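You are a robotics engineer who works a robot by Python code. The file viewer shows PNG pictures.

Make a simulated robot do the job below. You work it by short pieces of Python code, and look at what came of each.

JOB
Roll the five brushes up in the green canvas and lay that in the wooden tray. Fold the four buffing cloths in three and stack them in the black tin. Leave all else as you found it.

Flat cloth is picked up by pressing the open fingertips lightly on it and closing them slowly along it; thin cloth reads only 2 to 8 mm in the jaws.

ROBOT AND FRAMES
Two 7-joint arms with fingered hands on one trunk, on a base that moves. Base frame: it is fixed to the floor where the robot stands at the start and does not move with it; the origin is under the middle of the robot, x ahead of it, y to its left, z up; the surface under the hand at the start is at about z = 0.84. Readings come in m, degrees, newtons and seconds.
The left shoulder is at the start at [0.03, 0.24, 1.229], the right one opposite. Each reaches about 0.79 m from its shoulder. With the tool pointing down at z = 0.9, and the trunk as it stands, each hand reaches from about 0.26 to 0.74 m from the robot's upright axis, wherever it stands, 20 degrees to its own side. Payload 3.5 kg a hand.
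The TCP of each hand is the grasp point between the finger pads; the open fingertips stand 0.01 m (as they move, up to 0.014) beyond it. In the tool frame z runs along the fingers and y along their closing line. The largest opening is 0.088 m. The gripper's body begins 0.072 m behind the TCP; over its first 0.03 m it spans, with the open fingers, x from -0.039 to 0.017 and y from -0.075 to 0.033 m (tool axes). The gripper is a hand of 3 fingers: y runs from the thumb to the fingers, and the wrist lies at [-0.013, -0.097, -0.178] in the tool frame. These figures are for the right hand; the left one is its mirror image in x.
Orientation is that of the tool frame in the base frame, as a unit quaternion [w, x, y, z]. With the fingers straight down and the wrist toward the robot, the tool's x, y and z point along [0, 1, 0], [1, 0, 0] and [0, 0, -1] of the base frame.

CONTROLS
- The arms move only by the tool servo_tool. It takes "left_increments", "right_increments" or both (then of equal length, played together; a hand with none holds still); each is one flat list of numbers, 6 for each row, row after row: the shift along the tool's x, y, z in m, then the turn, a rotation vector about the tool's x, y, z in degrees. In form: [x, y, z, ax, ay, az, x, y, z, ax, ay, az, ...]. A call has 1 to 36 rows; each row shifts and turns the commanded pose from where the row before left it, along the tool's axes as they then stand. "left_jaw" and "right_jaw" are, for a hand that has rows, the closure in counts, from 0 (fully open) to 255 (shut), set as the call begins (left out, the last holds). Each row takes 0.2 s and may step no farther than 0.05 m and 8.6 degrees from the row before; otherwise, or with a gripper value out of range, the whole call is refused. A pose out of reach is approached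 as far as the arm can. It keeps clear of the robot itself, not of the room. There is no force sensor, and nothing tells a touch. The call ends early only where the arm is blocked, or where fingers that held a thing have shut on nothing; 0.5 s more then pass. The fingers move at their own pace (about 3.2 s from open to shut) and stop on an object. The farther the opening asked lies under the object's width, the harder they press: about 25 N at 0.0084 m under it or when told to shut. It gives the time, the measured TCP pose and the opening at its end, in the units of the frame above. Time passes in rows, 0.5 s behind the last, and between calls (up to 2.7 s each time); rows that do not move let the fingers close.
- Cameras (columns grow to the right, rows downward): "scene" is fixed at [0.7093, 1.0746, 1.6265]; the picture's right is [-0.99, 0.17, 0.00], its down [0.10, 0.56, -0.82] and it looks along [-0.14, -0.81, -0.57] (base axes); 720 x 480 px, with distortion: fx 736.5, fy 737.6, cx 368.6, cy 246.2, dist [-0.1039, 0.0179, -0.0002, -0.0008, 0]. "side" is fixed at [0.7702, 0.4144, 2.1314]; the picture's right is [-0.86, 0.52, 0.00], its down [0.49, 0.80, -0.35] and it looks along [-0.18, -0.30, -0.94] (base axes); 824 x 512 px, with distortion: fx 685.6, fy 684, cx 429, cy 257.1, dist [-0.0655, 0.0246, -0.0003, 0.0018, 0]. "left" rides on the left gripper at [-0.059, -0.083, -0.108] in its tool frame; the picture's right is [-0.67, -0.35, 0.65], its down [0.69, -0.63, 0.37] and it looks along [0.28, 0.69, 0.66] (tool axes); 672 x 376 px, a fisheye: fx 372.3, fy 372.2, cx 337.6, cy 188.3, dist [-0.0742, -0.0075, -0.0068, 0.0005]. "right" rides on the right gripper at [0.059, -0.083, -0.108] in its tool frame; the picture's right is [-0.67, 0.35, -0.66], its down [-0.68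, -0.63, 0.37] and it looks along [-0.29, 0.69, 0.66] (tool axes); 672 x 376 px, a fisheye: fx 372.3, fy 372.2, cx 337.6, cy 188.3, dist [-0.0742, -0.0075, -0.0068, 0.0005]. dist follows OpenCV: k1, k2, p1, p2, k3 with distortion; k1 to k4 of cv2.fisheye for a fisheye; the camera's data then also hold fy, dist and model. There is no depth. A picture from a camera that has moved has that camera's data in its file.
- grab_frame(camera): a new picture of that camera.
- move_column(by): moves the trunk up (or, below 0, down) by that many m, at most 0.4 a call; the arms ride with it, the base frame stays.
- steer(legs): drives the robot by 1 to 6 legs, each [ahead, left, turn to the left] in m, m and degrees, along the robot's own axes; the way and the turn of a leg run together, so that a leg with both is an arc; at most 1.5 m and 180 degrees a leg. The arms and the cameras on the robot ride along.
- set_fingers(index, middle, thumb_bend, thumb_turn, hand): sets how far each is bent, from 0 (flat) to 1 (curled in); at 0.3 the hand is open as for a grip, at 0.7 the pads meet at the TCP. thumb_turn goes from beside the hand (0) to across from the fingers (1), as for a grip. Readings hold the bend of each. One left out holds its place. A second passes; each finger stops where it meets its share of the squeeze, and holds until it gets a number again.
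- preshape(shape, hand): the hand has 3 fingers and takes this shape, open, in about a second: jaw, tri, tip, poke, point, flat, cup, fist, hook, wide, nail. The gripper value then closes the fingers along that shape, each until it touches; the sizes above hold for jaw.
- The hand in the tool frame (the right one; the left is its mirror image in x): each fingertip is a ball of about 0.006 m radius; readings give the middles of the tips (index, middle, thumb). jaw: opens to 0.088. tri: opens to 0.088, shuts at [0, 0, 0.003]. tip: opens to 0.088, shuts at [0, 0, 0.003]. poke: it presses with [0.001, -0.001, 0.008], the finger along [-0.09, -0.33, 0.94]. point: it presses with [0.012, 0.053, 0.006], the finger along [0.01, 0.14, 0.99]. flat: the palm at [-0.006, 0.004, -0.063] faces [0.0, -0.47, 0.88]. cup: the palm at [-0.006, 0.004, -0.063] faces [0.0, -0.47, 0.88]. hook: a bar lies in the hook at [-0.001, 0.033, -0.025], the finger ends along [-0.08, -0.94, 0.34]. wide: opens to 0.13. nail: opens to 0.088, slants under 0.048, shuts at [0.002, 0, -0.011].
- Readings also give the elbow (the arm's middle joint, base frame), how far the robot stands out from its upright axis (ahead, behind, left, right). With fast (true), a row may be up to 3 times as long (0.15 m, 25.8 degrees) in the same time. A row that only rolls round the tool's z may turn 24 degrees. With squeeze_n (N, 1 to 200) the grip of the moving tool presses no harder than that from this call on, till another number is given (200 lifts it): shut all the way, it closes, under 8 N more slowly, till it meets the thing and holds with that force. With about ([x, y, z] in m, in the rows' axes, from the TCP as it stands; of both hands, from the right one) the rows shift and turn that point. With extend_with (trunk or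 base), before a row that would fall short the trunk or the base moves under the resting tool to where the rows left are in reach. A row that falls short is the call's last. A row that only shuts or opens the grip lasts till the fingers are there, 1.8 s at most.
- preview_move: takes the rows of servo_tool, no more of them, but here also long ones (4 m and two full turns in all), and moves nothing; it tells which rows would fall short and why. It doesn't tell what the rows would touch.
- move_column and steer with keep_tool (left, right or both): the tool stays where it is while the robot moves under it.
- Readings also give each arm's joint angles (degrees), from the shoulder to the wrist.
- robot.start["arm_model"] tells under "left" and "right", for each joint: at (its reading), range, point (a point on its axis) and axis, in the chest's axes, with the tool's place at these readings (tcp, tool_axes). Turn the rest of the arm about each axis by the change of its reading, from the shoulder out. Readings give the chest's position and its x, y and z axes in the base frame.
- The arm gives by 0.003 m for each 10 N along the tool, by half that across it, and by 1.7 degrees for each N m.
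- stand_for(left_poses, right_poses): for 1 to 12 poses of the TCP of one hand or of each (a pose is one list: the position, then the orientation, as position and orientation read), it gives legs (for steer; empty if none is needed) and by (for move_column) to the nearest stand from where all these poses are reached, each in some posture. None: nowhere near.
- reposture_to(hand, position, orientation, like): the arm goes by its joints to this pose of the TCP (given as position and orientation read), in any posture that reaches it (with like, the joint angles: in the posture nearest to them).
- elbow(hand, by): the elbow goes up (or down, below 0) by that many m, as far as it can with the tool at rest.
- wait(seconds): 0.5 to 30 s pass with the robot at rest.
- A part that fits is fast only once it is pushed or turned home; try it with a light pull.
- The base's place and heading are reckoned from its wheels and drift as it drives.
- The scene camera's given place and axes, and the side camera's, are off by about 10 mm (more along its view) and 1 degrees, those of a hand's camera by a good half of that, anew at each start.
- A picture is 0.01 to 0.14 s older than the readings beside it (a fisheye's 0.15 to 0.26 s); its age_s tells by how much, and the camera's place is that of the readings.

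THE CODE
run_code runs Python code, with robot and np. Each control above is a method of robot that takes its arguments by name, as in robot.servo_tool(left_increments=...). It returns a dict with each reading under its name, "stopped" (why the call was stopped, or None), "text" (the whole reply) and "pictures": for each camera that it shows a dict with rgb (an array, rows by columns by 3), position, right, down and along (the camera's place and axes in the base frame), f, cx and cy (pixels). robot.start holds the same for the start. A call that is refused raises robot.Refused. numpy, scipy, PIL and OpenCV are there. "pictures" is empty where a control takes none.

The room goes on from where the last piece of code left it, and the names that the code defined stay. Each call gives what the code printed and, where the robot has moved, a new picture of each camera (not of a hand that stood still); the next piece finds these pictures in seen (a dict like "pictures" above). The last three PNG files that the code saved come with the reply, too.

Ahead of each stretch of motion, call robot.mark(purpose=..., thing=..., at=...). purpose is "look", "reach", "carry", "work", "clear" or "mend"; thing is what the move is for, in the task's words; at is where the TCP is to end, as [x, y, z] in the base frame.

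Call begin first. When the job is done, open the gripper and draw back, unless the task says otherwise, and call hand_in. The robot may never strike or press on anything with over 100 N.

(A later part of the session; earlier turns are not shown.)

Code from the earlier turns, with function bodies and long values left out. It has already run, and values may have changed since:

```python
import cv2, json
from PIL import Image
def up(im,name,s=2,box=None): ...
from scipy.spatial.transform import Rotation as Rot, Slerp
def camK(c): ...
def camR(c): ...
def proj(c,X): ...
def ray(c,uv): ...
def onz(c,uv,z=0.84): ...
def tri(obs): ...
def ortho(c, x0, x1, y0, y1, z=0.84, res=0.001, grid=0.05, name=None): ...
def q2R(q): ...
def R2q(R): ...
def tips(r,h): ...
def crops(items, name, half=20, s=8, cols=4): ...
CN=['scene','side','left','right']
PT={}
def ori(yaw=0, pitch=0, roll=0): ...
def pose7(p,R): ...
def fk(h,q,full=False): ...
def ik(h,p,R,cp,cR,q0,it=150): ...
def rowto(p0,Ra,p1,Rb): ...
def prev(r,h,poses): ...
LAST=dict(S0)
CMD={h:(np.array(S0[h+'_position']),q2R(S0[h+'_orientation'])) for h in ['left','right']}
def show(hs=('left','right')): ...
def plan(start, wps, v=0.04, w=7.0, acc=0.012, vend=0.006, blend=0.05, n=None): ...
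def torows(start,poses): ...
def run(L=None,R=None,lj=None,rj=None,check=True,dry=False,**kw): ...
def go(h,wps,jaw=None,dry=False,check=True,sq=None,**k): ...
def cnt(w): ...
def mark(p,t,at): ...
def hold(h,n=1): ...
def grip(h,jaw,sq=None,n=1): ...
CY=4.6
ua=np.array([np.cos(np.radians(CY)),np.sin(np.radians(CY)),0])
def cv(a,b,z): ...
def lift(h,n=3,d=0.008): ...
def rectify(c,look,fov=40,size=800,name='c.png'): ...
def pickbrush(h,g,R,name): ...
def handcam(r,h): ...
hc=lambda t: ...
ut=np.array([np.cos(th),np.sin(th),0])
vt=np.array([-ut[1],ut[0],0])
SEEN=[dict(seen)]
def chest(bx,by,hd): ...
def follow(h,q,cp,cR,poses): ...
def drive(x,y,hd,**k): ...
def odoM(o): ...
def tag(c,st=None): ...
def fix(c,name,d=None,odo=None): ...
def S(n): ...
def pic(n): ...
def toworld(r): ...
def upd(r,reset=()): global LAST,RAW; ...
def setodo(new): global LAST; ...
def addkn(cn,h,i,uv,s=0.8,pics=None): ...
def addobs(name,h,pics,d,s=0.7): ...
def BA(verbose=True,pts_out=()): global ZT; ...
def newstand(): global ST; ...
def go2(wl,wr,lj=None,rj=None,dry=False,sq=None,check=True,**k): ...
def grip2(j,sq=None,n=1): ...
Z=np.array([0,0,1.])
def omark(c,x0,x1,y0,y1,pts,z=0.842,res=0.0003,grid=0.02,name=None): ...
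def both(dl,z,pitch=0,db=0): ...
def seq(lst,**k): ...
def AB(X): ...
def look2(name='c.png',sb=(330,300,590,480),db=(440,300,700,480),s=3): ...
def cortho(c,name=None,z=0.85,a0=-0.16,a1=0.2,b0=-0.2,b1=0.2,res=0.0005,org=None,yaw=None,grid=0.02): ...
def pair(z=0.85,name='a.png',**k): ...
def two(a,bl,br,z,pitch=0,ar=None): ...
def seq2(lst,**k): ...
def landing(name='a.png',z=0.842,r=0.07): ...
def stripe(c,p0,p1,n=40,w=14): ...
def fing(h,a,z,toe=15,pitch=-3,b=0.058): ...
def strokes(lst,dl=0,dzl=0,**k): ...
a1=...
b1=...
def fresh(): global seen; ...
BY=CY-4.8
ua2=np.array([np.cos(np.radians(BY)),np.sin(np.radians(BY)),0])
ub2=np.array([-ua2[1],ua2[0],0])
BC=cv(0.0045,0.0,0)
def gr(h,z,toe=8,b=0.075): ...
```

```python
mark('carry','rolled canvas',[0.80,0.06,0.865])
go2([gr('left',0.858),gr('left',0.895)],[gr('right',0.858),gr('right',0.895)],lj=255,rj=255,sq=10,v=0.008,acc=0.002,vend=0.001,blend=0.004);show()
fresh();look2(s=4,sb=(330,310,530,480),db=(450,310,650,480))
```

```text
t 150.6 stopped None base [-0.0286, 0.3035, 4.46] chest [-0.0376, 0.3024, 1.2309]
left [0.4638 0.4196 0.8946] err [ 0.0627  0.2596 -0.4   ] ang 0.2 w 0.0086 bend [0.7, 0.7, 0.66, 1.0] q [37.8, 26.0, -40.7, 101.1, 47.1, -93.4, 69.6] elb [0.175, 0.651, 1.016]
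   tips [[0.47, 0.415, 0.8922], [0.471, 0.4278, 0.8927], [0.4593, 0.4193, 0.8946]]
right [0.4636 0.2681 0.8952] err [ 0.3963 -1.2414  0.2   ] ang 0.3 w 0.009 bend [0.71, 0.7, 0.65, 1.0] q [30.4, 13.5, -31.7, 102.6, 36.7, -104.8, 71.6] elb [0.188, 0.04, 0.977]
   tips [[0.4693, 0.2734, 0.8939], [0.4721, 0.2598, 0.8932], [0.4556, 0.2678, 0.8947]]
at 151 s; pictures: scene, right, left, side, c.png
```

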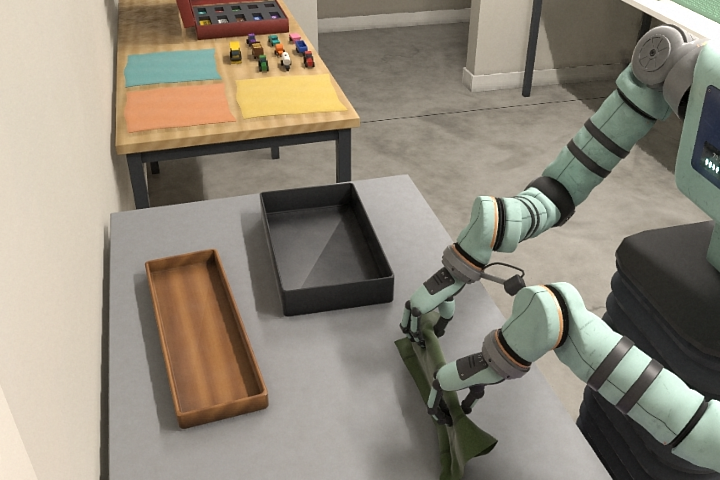

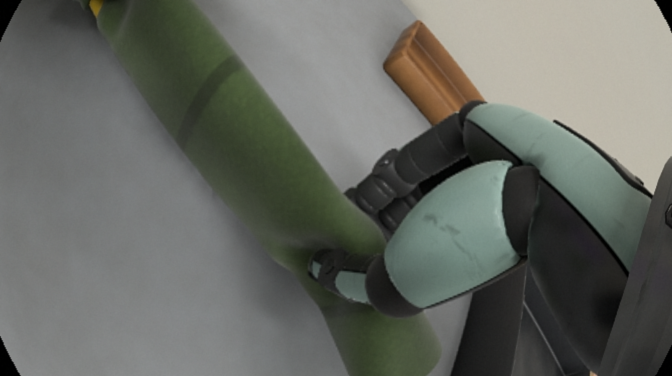

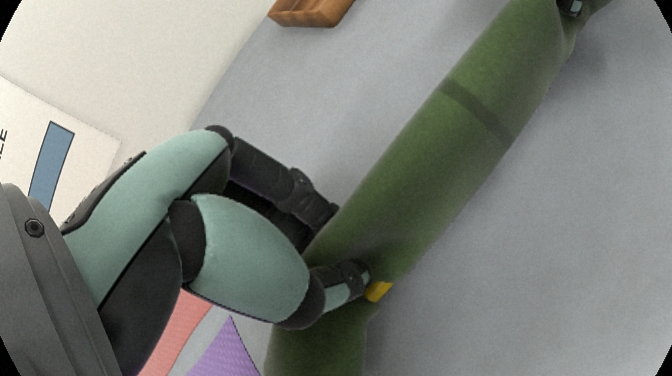

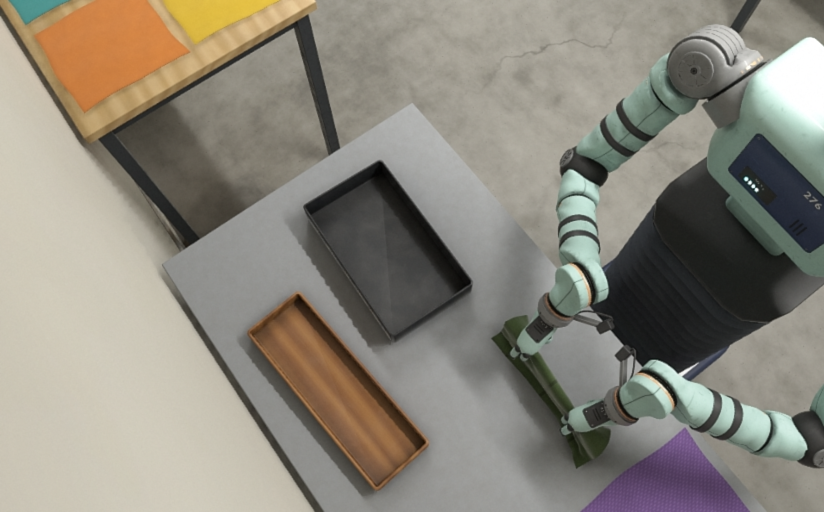

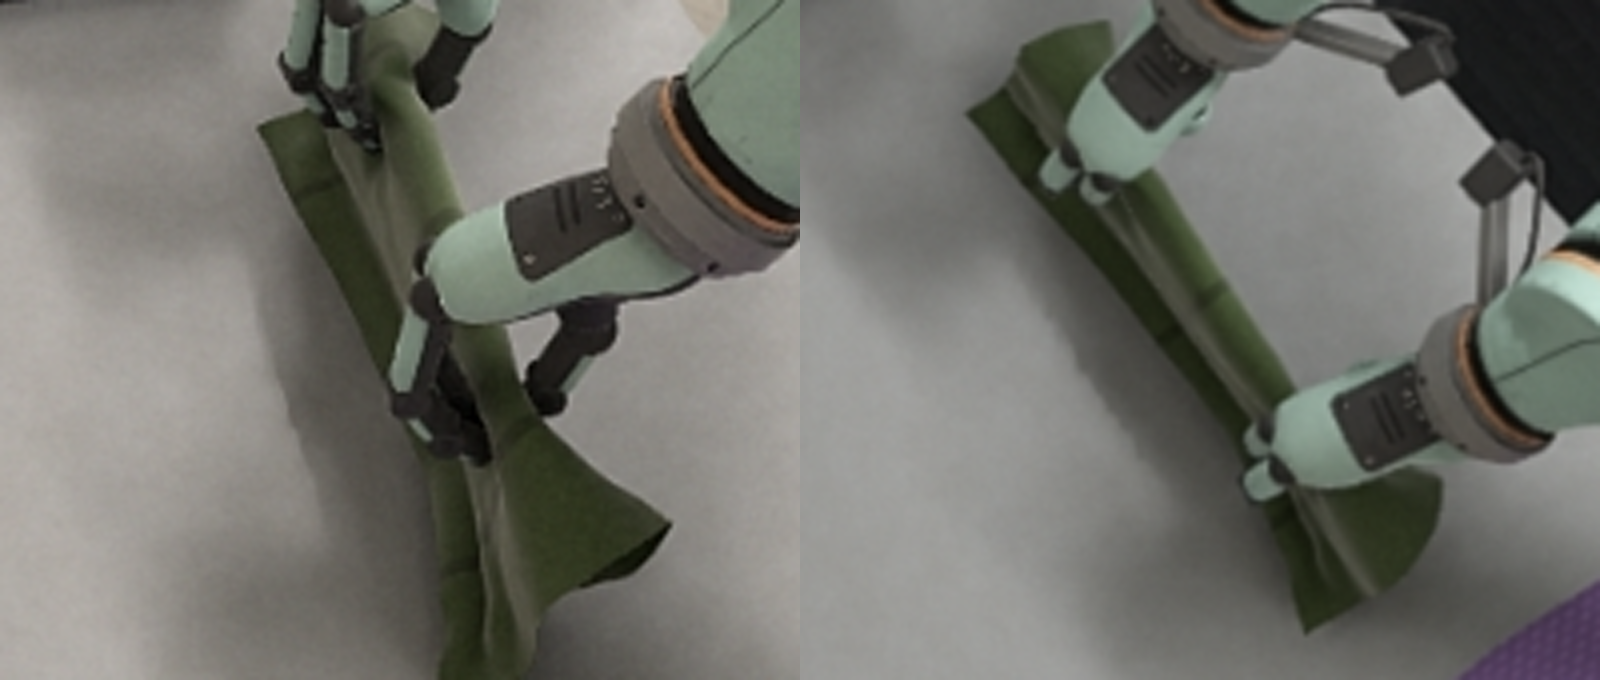

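```python
Image.fromarray(np.hstack([cv2.resize(seen['left']['rgb'][216:376,280:460],None,fx=5,fy=5,interpolation=cv2.INTER_CUBIC),cv2.resize(seen['right']['rgb'][0:160,40:180],None,fx=5,fy=5,interpolation=cv2.INTER_CUBIC)])).save('a.png')
print(tri([(S('left'),(378,291)),(S('right'),(95,6))]),tips(LAST,'left'))
print(tri([(S('left'),(445,81)),(S('right'),(238,58))]),tri([(S('left'),(512,146)),(S('right'),(181,146))]))
print('tail end',tri([(S('scene'),(394.5,341.5)),(S('side'),(491.5,337.5))]),tri([(S('scene'),(404.5,358)),(S('side'),(506,356))]))
```

```text
(array([0.4524, 0.4212, 0.8813]), [0.00016341972730512256, 0.00016341972730506198]) [[0.47   0.415  0.8922]
 [0.471  0.4278 0.8927]
 [0.4593 0.4193 0.8946]]
(array([0.4597, 0.3431, 0.9211]), [0.0004953347341267589, 0.0004953347341271247]) (array([0.4536, 0.3385, 0.8727]), [0.000977061563396781, 0.0009770615633968567])
tail end (array([0.4968, 0.206 , 0.8423]), [0.0003187910237141609, 0.00031879102371418997]) (array([0.4926, 0.252 , 0.8478]), [0.0012697222913442877, 0.0012697222913441457])
at 151 s; pictures: a.png
```

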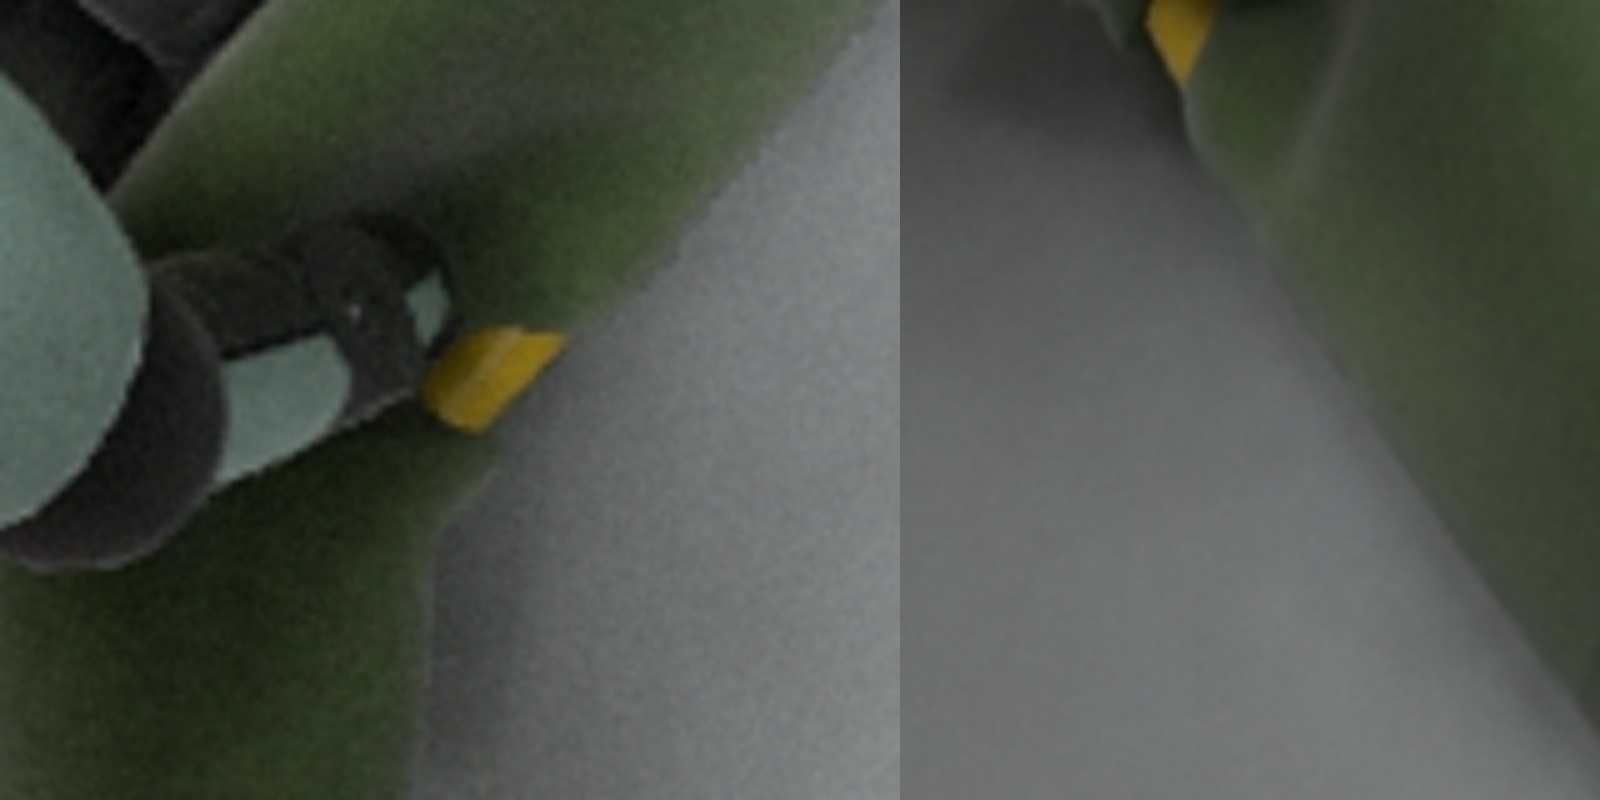

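```python
def rollpose(c,yaw,z,pitch=0,toe=8,b=0.075):
    v=np.array([-np.sin(np.radians(yaw)),np.cos(np.radians(yaw)),0]);Rp=Rot.from_rotvec(-v*np.radians(pitch)).as_matrix();c=np.array([c[0],c[1],z])
    return (c+b*v,Rp@ori(yaw-toe)),(c-b*v,Rp@ori(yaw+toe))
def rolls(lst,**k):
    w=[rollpose(*a) for a in lst];return go2([x[0] for x in w],[x[1] for x in w],**k)
rolls([(BC,BY,0.93),(BC+0.03*ua,CY+2.4,0.985)],v=0.02,acc=0.006,vend=0.004,blend=0.02)
b=0.135*ut+0.03*vt
newstand();r=drive(b[0],b[1],8.0);print(b);show()
```

```text
[0.1314 0.043  0.    ]
t 164.6 stopped None base [0.1306, 0.048, 8.16] chest [0.1235, 0.0462, 1.2309]
left [0.636  0.1976 0.9848] err [0. 0. 0.] ang 0.0 w 0.0063 bend [0.7, 0.71, 0.67, 1.0] q [46.6, 23.8, -34.3, 103.6, 58.7, -114.4, 83.0] elb [0.353, 0.394, 1.046]
   tips [[0.6433, 0.1947, 0.982], [0.6414, 0.207, 0.9829], [0.6304, 0.1958, 0.9834]]
right [0.6643 0.0486 0.9846] err [0. 0. 0.] ang 0.0 w 0.0088 bend [0.71, 0.7, 0.65, 1.0] q [41.9, 12.5, -22.8, 100.9, 51.4, -115.6, 66.0] elb [0.414, -0.181, 1.014]
   tips [[0.6689, 0.0548, 0.9833], [0.6737, 0.0419, 0.9819], [0.6564, 0.0468, 0.9841]]
at 165 s; pictures: scene, right, left, side
```

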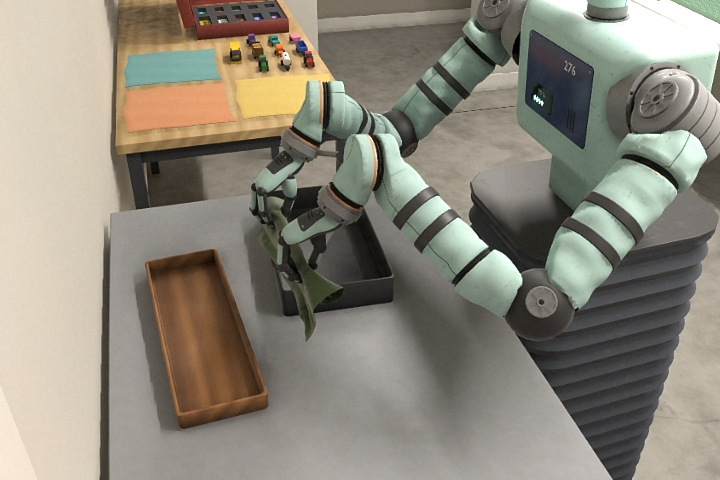

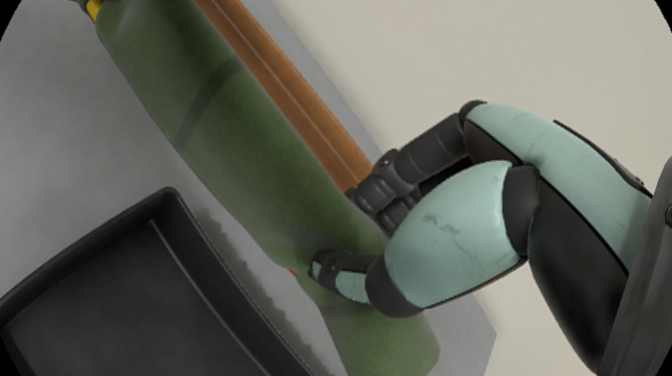

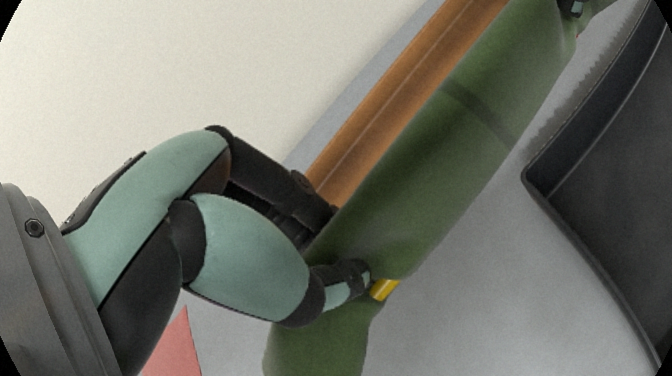

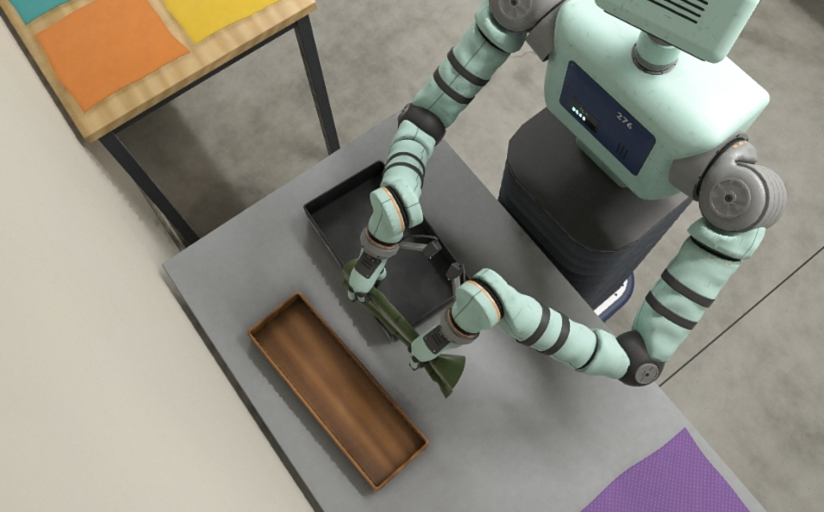

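```python
SEEN.append(dict(seen))
i110=[s for s in SEEN if 'left' in s and np.linalg.norm(s['left']['position']-handcam(Ht2,'left')['position'])<1e-2] if False else None
l130=[s for s in SEEN if 'left' in s and s['left']['position'][0]>0.52 and s['left']['position'][0]<0.56 and 0.38<s['left']['position'][1]<0.42]
print(len(l130),[s['left']['position'] for s in l130])
c130=fix(tag(l130[-1]['left'],2),'left');sn=onz(c130,(224,326),0.842)[0];print('salmon nr',sn,'sfr',onz(c130,(127,80),0.842))
print('now',onz(S('left'),(186,305),0.842),onz(S('right'),(497,333),0.841),PT['tab_fr'])
print('tin corner',tri([(S('left'),(522,176)),(S('right'),(171,188))]))
crops([(c130,(224,326),'sal'),(S('left'),(186,305),'sal'),(S('right'),(497,333),'tab'),(S('scene'),(285,275),'l',proj(S('scene'),tips(LAST,'left'))),(S('side'),(418,360),'l',proj(S('side'),tips(LAST,'left'))),(S('side'),(356,292),'r',proj(S('side'),tips(LAST,'right')))],'a.png',half=20,s=9,cols=3)
print(tri([(S('scene'),(307,340)),(S('side'),(447,397.5))]))
```

```text
1 [array([0.547 , 0.4017, 0.9905])]
salmon nr [0.5908 0.565  0.842 ] sfr [[0.8705 0.5882 0.842 ]]
now [[0.8689 0.5911 0.842 ]] [[ 0.9848 -0.2671  0.841 ]] [ 0.9873 -0.2731  0.8412]
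tin corner (array([0.6619, 0.1167, 0.8963]), [0.0001605508463001459, 0.00016055084630011218])
(array([0.6408, 0.2689, 0.9217]), [0.00029532528967120443, 0.00029532528967115326])
at 165 s; pictures: a.png
```

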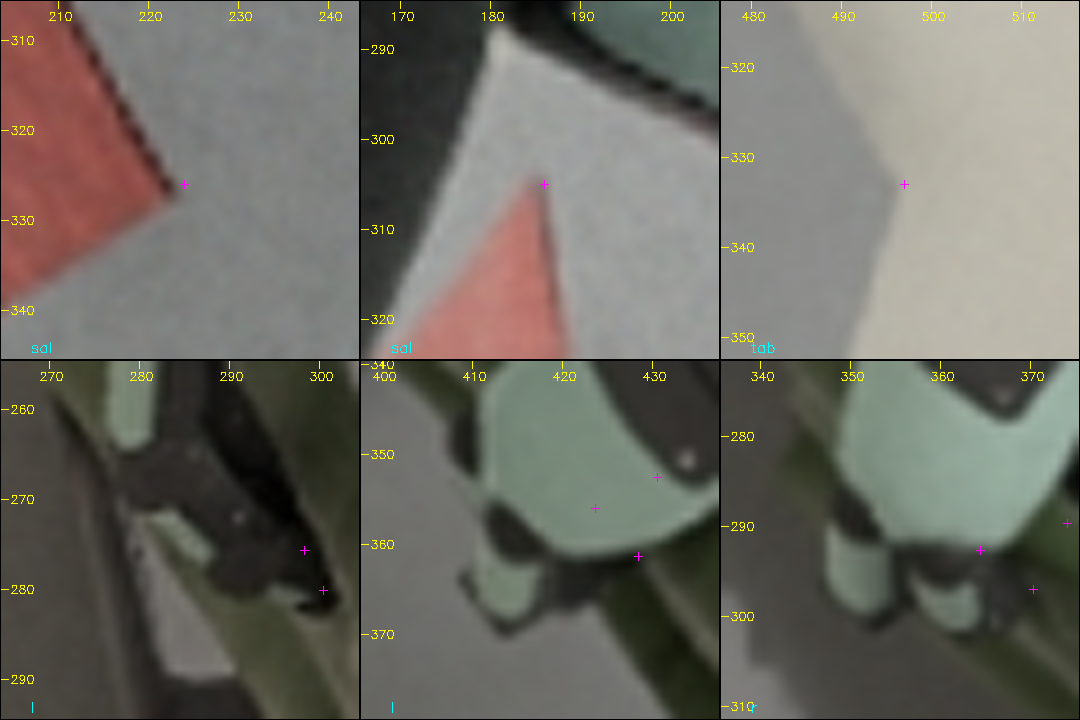

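```python
TY=10.4;TC=np.array([0.7998,0.1374,0]);ty=np.array([np.cos(np.radians(TY)),np.sin(np.radians(TY)),0])
lst=[(TC-0.115*ty,TY,0.945,3),(TC-0.07*ty,TY,0.910,5),(TC-0.035*ty,TY,0.898,5),(TC-0.008*ty,TY,0.878,5),(TC+0.006*ty,TY,0.868,5)]
rolls(lst,v=0.016,acc=0.005,vend=0.003,blend=0.015);show()
fresh();look2(s=4,sb=(130,220,330,440),db=(240,280,440,500))
```

```text
t 168.5 stopped None base [0.1306, 0.048, 8.16] chest [0.1242, 0.0463, 1.2309]
left [0.7919 0.2121 0.8677] err [-0.2825 -0.131  -0.3   ] ang 0.1 w 0.0063 bend [0.7, 0.71, 0.67, 1.0] q [62.8, 11.3, -44.0, 39.8, 38.2, -54.2, 51.6] elb [0.41, 0.312, 1.095]
   tips [[0.7994, 0.2092, 0.8655], [0.7975, 0.2215, 0.8664], [0.7869, 0.2119, 0.8659]]
right [0.8195 0.0651 0.8688] err [0.2496 0.3847 0.8   ] ang 0.1 w 0.0042 bend [0.7, 0.71, 0.67, 1.0] q [61.7, 8.4, -31.3, 35.9, 35.5, -51.6, 35.9] elb [0.468, -0.122, 1.092]
   tips [[0.8231, 0.0715, 0.8664], [0.8273, 0.0585, 0.8661], [0.8113, 0.0638, 0.867]]
at 169 s; pictures: scene, right, left, side, c.png
```

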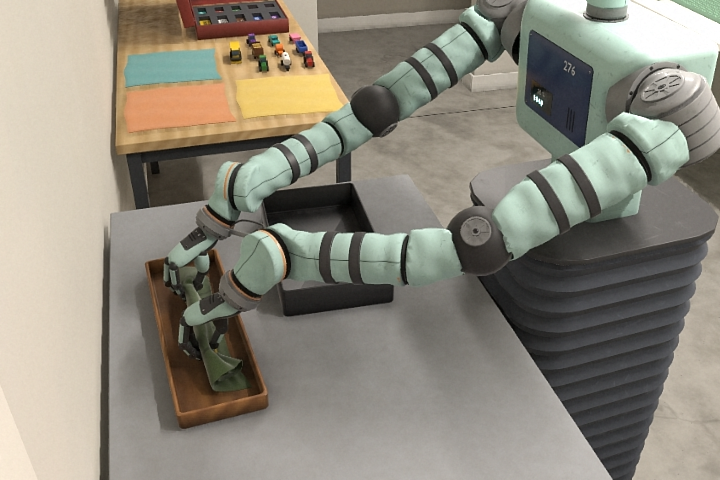

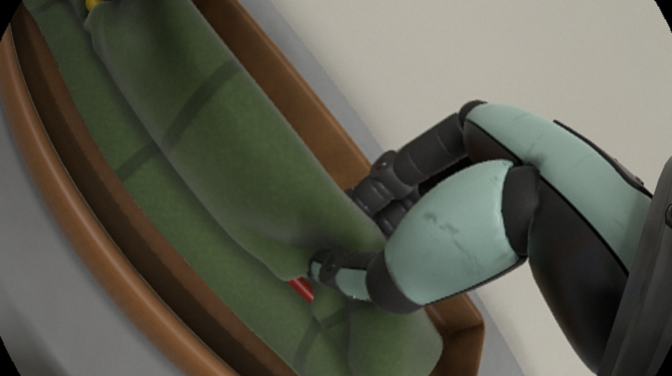

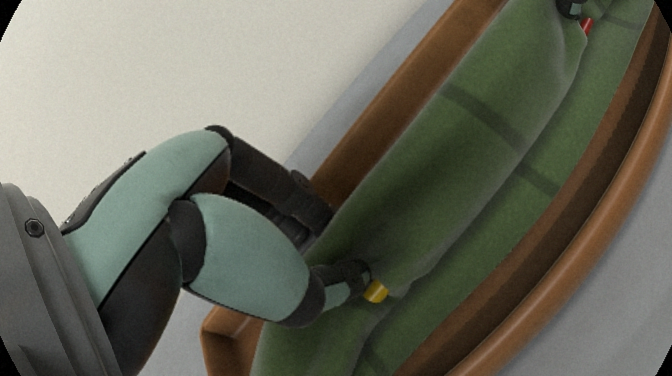

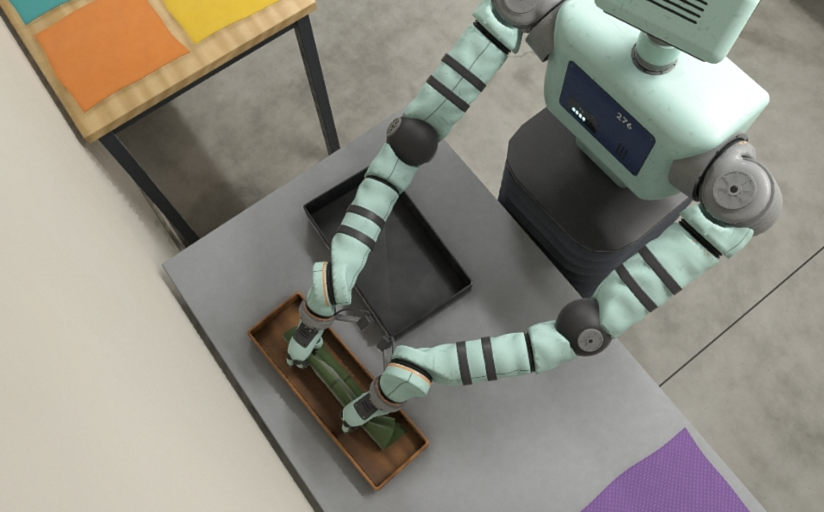

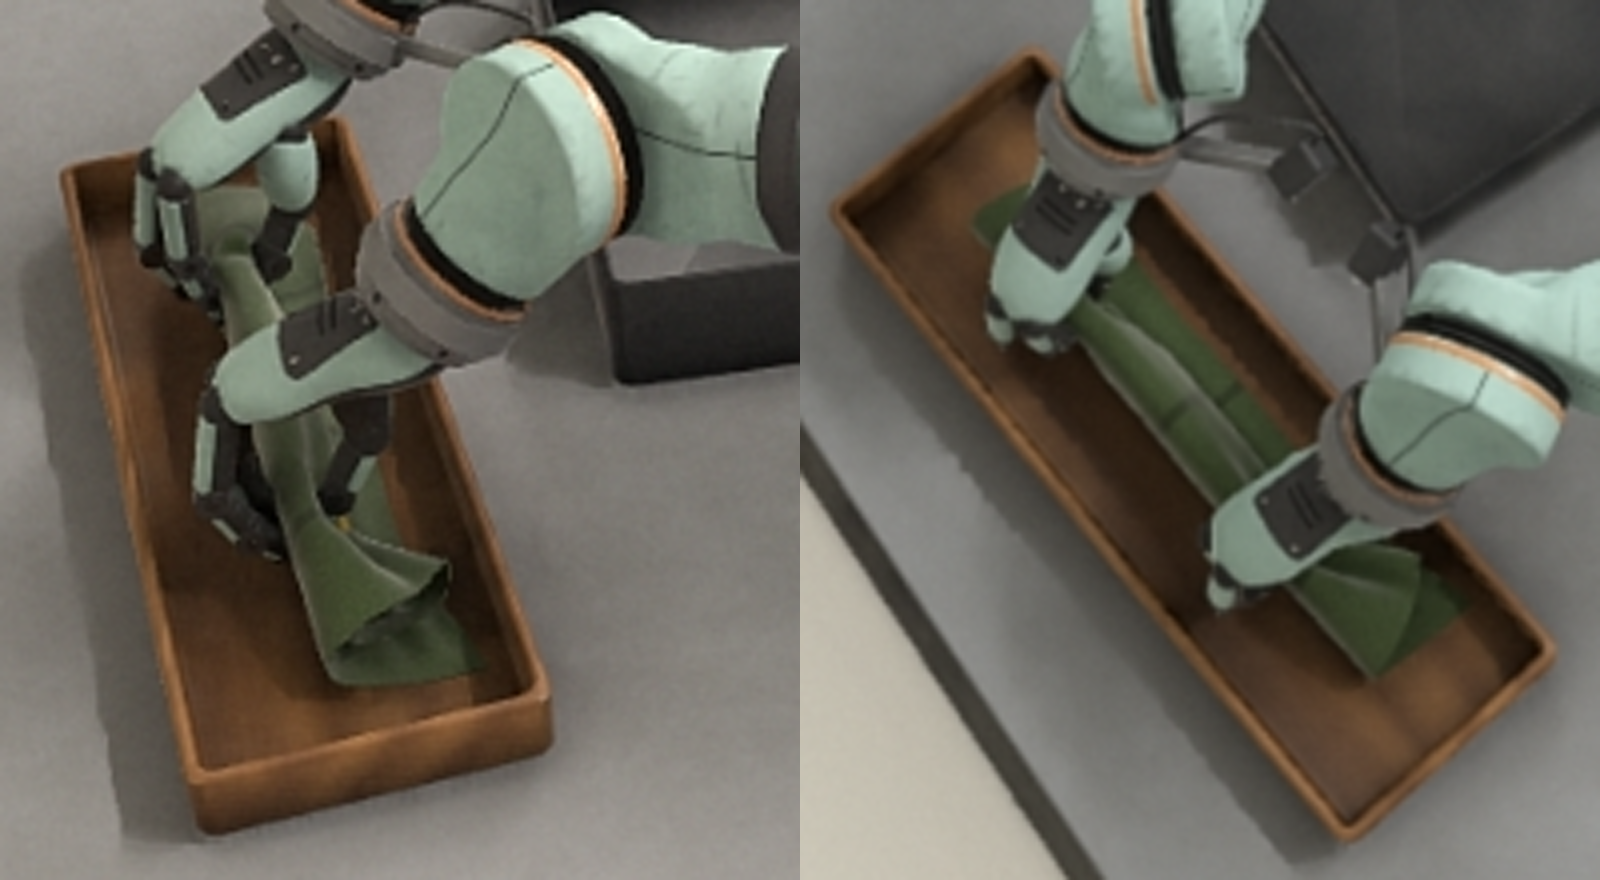

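```python
mark('clear','rolled canvas',TC-0.02*ty-0.075*vt+0.95*Z)
rolls([(TC-0.002*ty,TY,0.8665,6)],lj=cnt(0.05),rj=cnt(0.05),v=0.0012,acc=0.001,vend=0.001)
rolls([(TC-0.002*ty,TY,0.895,6),(TC-0.03*ty,TY,0.945,4)],v=0.015,acc=0.005,vend=0.003,blend=0.02);show()
fresh();look2(s=4,sb=(130,220,330,440),db=(240,280,440,500))
```

```text
t 172.3 stopped None base [0.1306, 0.048, 8.16] chest [0.124, 0.0464, 1.2306]
left [0.7554 0.2054 0.9455] err [-1.3739 -0.3123  0.5   ] ang 0.3 w 0.05 bend [0.48, 0.48, 0.47, 1.0] q [58.7, 19.5, -40.1, 68.6, 45.7, -80.3, 63.6] elb [0.397, 0.36, 1.088]
   tips [[0.7861, 0.2019, 0.9449], [0.7862, 0.2159, 0.9446], [0.7231, 0.2047, 0.9403]]
right [0.7829 0.0592 0.9449] err [-0.9418  1.0034 -0.1   ] ang 0.3 w 0.0498 bend [0.47, 0.48, 0.48, 1.0] q [55.0, 14.6, -27.8, 66.7, 41.5, -79.3, 48.6] elb [0.46, -0.166, 1.068]
   tips [[0.8118, 0.0746, 0.9446], [0.8147, 0.0608, 0.9443], [0.7523, 0.0495, 0.9401]]
at 172 s; pictures: scene, right, left, side, c.png
```

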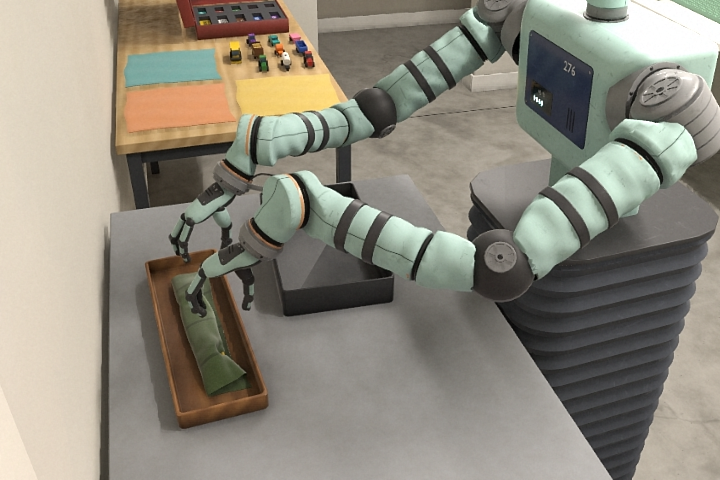

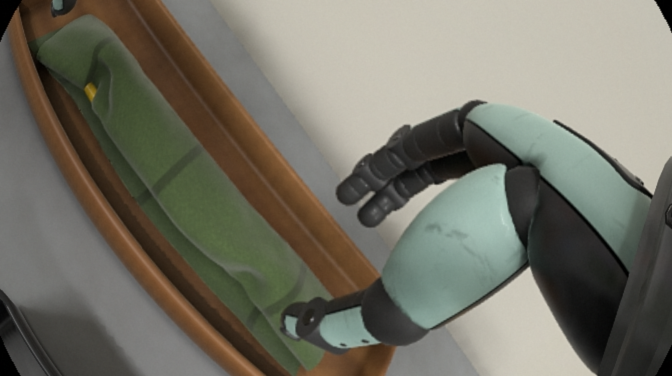

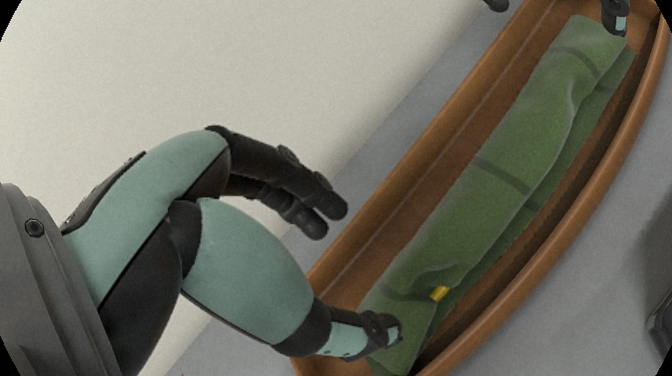

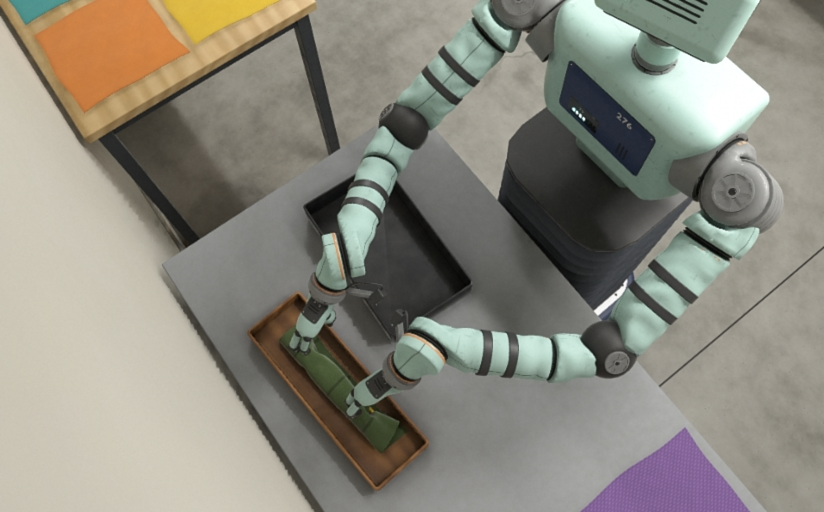

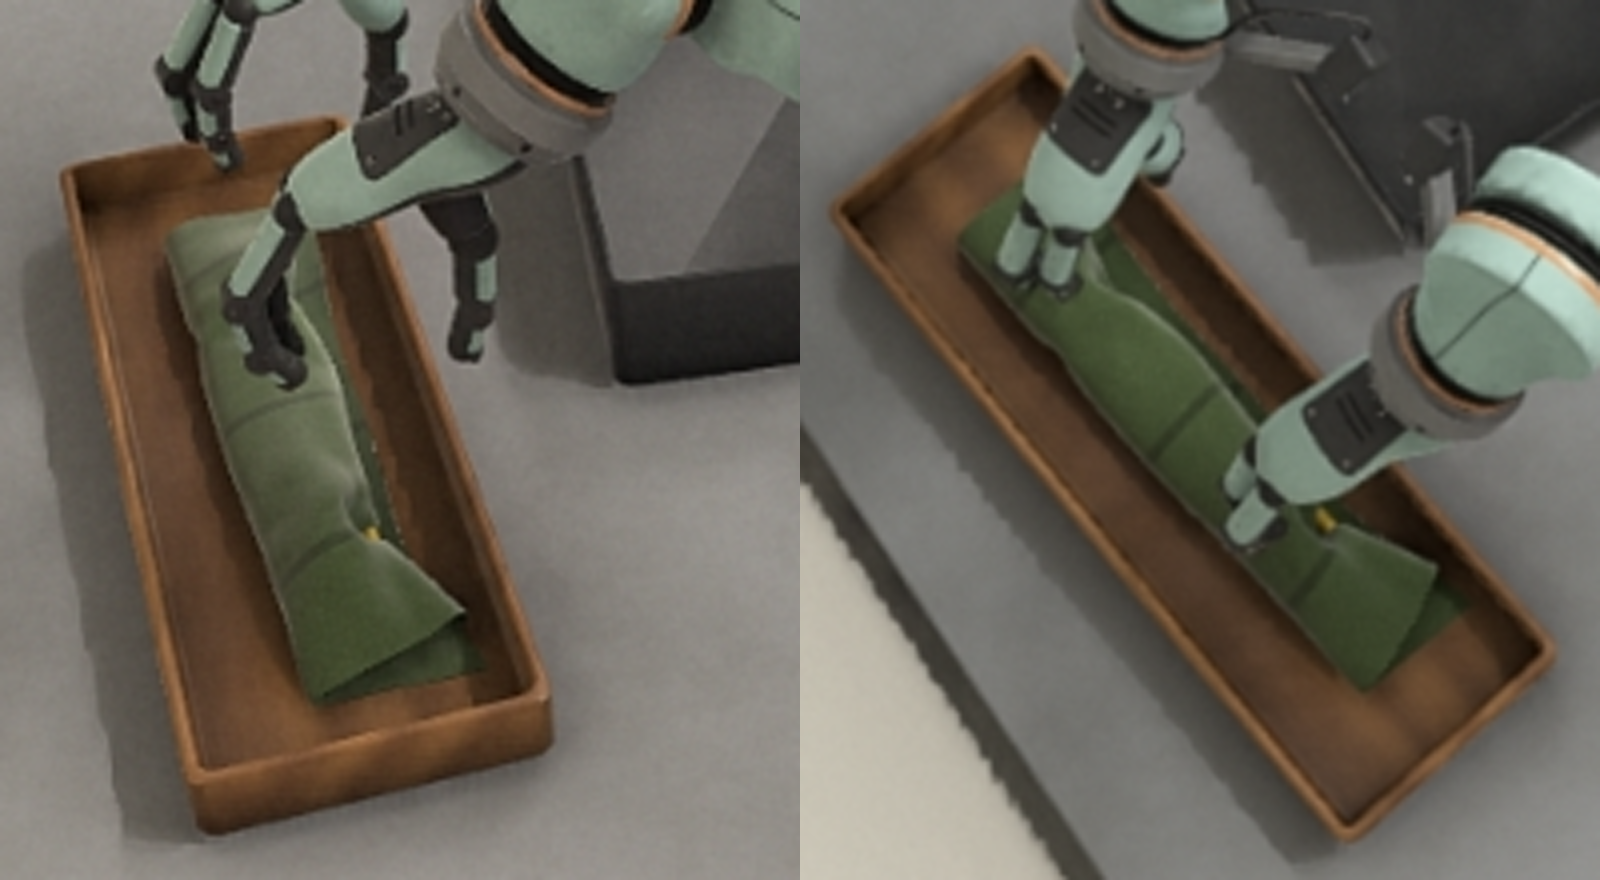

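```python
Image.fromarray(np.hstack([cv2.resize(seen['left']['rgb'][240:350,385:495],None,fx=7,fy=7,interpolation=cv2.INTER_CUBIC),cv2.resize(seen['right']['rgb'][35:145,35:145],None,fx=7,fy=7,interpolation=cv2.INTER_CUBIC)])).save('b.png')
def TB(X): X=np.atleast_2d(X);return np.c_[(X-TC)@ty,(X-TC)@np.array([-ty[1],ty[0],0]),X[:,2]].round(4)
print(TB(tri([(S('left'),(438,293)),(S('right'),(90,91))])[0]))
sl=stripe(S('left'),(474,161),(528,194),n=10,w=7);sr=stripe(S('right'),(203,146),(153,193),n=100,w=8)
for u in sl:
    best=min((tri([(S('left'),u),(S('right'),v)]) for v in sr),key=lambda t:t[1][0]);print(TB(best[0])[0],round(best[1][0],4))
print('tail',TB(tri([(S('left'),(541,210)),(S('right'),(138,201))])[0]))
Image.fromarray(np.vstack([cortho(S(k),z=0.856,org=TC,yaw=TY,a0=-0.08,a1=0.08,b0=-0.21,b1=0.21,res=0.0004) for k in ['side','left','right']])).save('a.png')
```

```text
[[-0.0213  0.0775  0.8553]]
[0.0199 0.0021 0.8607] 0.0
[0.0133 0.0016 0.8619] 0.0
[0.0077 0.0006 0.8622] 0.0001
[-0.0001 -0.0003  0.8655] 0.0
[-0.0029 -0.0006  0.8618] 0.0
[-0.0078 -0.0011  0.8612] 0.0001
[-0.0127 -0.0015  0.861 ] 0.0
[-0.0176 -0.0017  0.8609] 0.0001
[-0.0209 -0.0023  0.8578] 0.0001
[-0.0231 -0.0038  0.853 ] 0.0001
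tail [[-0.0375 -0.0005  0.8563]]
at 172 s; pictures: b.png, a.png
```

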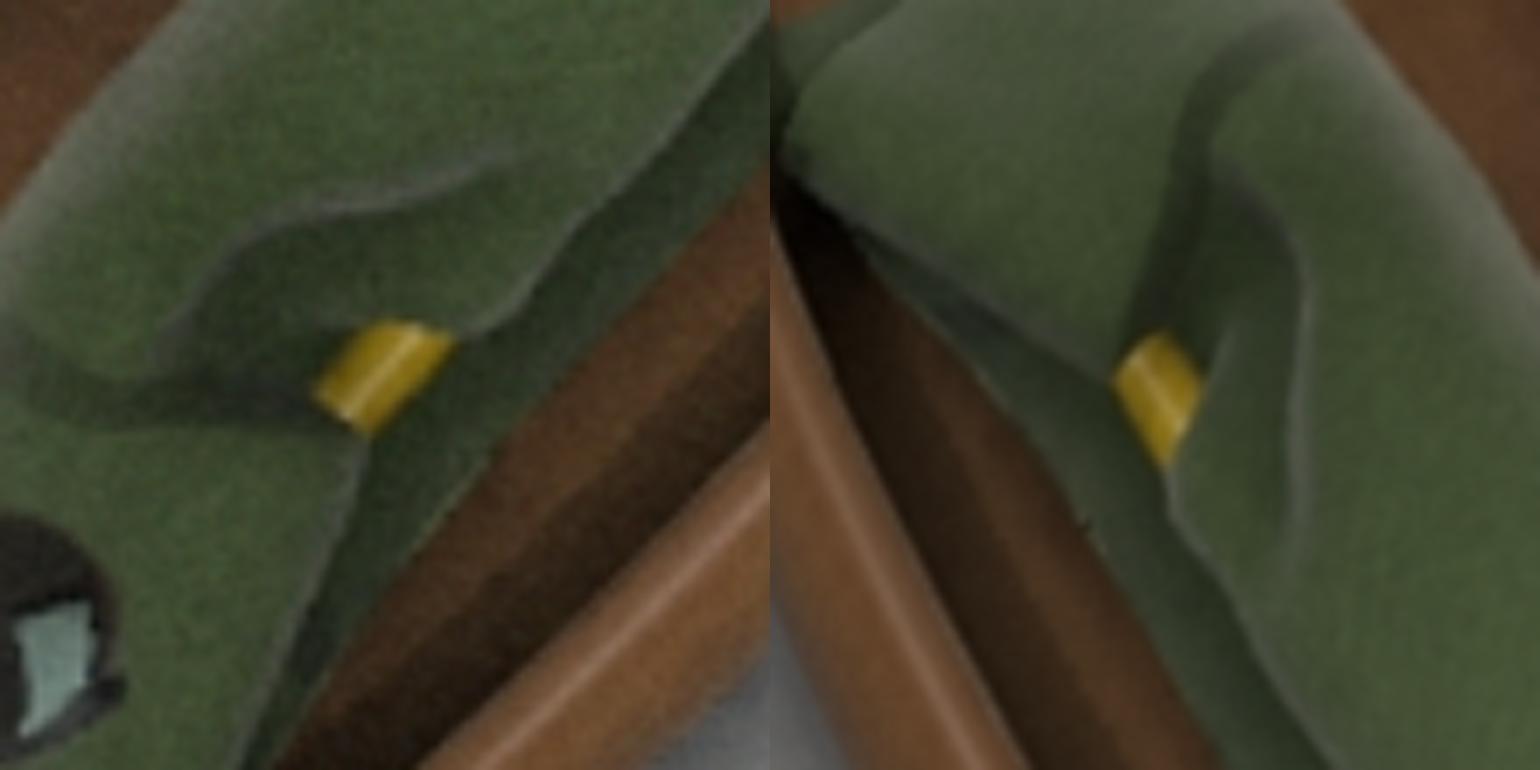

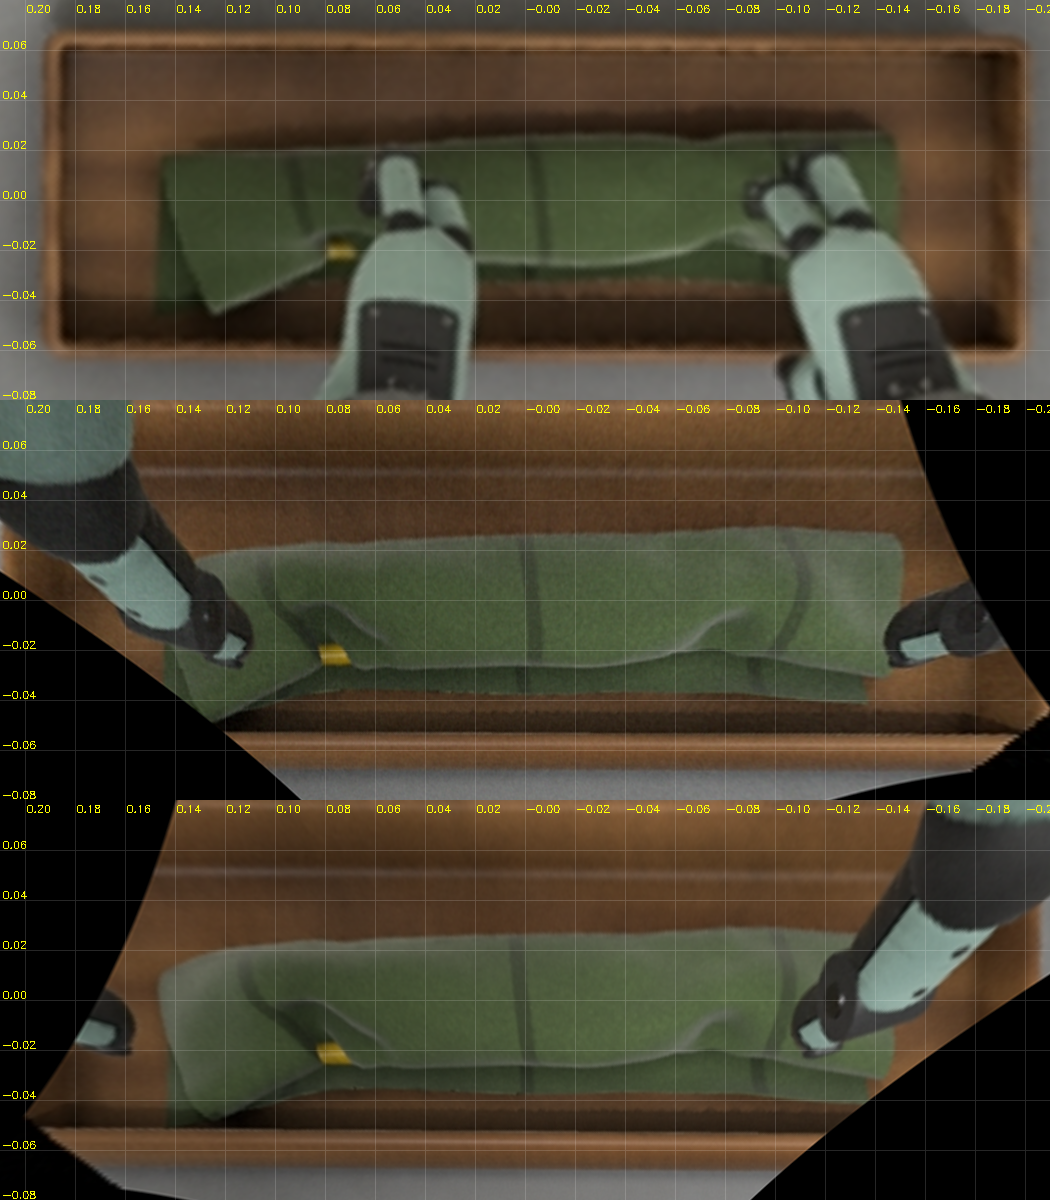

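```python
mark('work','rolled canvas',TC-0.027*ty-0.06*vt+0.866*Z)
ZS=0.857+0.0095
rolls([(TC+0.008*ty,TY,0.905,3,12,0.062),(TC+0.014*ty,TY,0.878,0,12,0.062),(TC+0.014*ty,TY,ZS,0,12,0.062)],lj=cnt(0.004),rj=cnt(0.004),v=0.012,acc=0.004,vend=0.002,blend=0.015);show()
```

```text
left hand would fall short: row 10 (row 10: the arm is stretched; short by 0.007 m and 0.0 degrees; the last pose is in reach with the trunk moved by -0.1 m; with extend_with the robot looks for a place from which the rows are in reach)
right hand would fall short: row 9, 10 (row 9: the arm is stretched; short by 0.008 m and 1.0 degrees; the last pose is in reach with the trunk moved by -0.1 m; with extend_with the robot looks for a place from which the rows are in reach)
left fingertips at the last pose, as now bent (base frame): [[0.844, 0.197, 0.864], [0.844, 0.211, 0.864], [0.781, 0.204, 0.864]]
right fingertips at the last pose, as now bent (base frame): [[0.862, 0.099, 0.864], [0.867, 0.086, 0.864], [0.806, 0.07, 0.865]]
Traceback (most recent call last):
  File "code77", line 4, in <module>
    rolls([(TC+0.008*ty,TY,0.905,3,12,0.062),(TC+0.014*ty,TY,0.878,0,12,0.062),(TC+0.014*ty,TY,ZS,0,12,0.062)],lj=cnt(0.004),rj=cnt(0.004),v=0.012,acc=0.004,vend=0.002,blend=0.015);show()
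    ~~~~~^^^^^^^^^^^^^^^^^^^^^^^^^^^^^^^^^^^^^^^^^^^^^^^^^^^^^^^^^^^^^^^^^^^^^^^^^^^^^^^^^^^^^^^^^^^^^^^^^^^^^^^^^^^^^^^^^^^^^^^^^^^^^^^^^^^^^^^^^^^^^^^^^^^^^^^^^^^^^^^^^^^^^^^^^^^
  File "code72", line 6, in rolls
    w=[rollpose(*a) for a in lst];return go2([x[0] for x in w],[x[1] for x in w],**k)
                                         ~~~^^^^^^^^^^^^^^^^^^^^^^^^^^^^^^^^^^^^^^^^^
  File "code45", line 5, in go2
    return run(L=plan(CMD['left'],wl,n=n,**k),R=plan(CMD['right'],wr,n=n,**k),lj=lj,rj=rj,dry=dry,check=check,**kw)
  File "code8", line 46, in run
    if 'every row is in reach' not in t: print(t);raise Exception('not in reach')
                                                  ^^^^^^^^^^^^^^^^^^^^^^^^^^^^^^^
Exception: not in reach
at 172 s; pictures: scene, side
```

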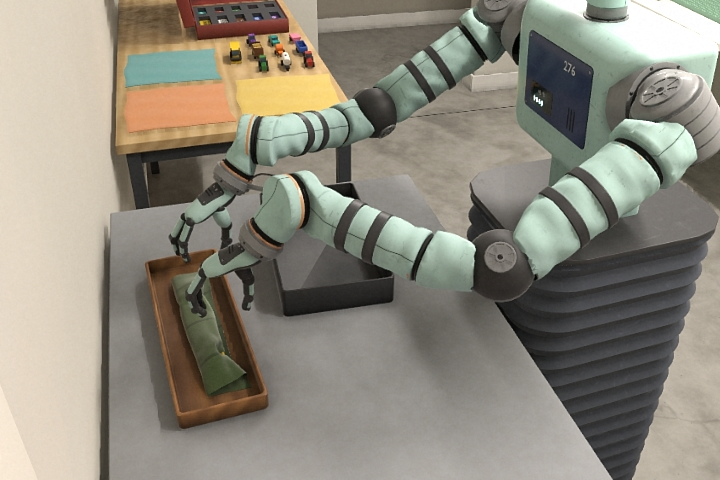

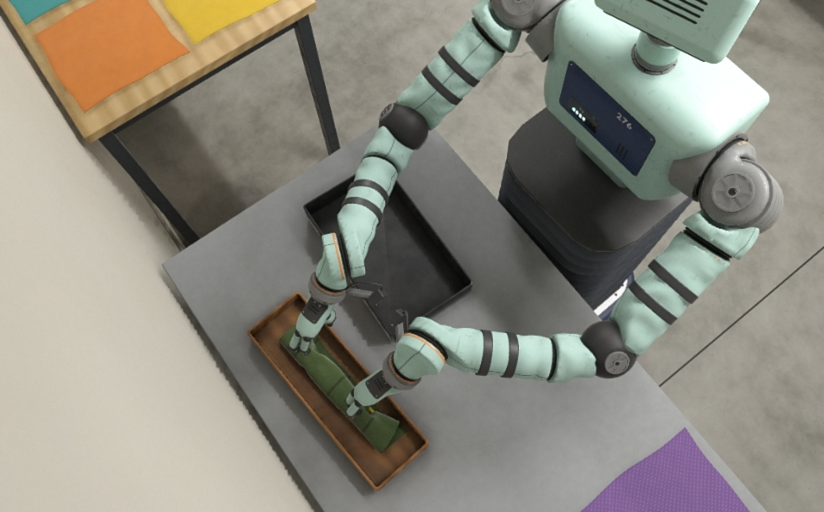

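```python
rolls([(TC+0.006*ty,TY,0.905,6,14,0.06),(TC+0.013*ty,TY,0.88,6,14,0.06),(TC+0.013*ty,TY,ZS,6,14,0.06)],lj=255,rj=255,v=0.009,acc=0.004,vend=0.002,blend=0.012);show()
```

```text
t 175.8 stopped None base [0.1306, 0.048, 8.16] chest [0.1243, 0.0465, 1.2306]
left [0.8011 0.1993 0.8673] err [-0.6853  0.549   0.8   ] ang 0.2 w 0.0 bend [0.7, 0.72, 0.7, 1.0] q [65.4, 9.1, -45.0, 33.1, 41.6, -47.1, 41.1] elb [0.416, 0.297, 1.105]
   tips [[0.8029, 0.1937, 0.863], [0.8031, 0.2099, 0.8644], [0.7984, 0.201, 0.8645]]
right [0.8229 0.082  0.8671] err [-0.5176  1.2675  0.6   ] ang 0.3 w 0.0 bend [0.71, 0.71, 0.7, 1.0] q [65.4, 6.2, -32.5, 27.6, 40.4, -44.3, 24.3] elb [0.471, -0.104, 1.106]
   tips [[0.8213, 0.0861, 0.8643], [0.828, 0.0748, 0.8651], [0.823, 0.0799, 0.8653]]
at 176 s; pictures: scene, right, left, side
```

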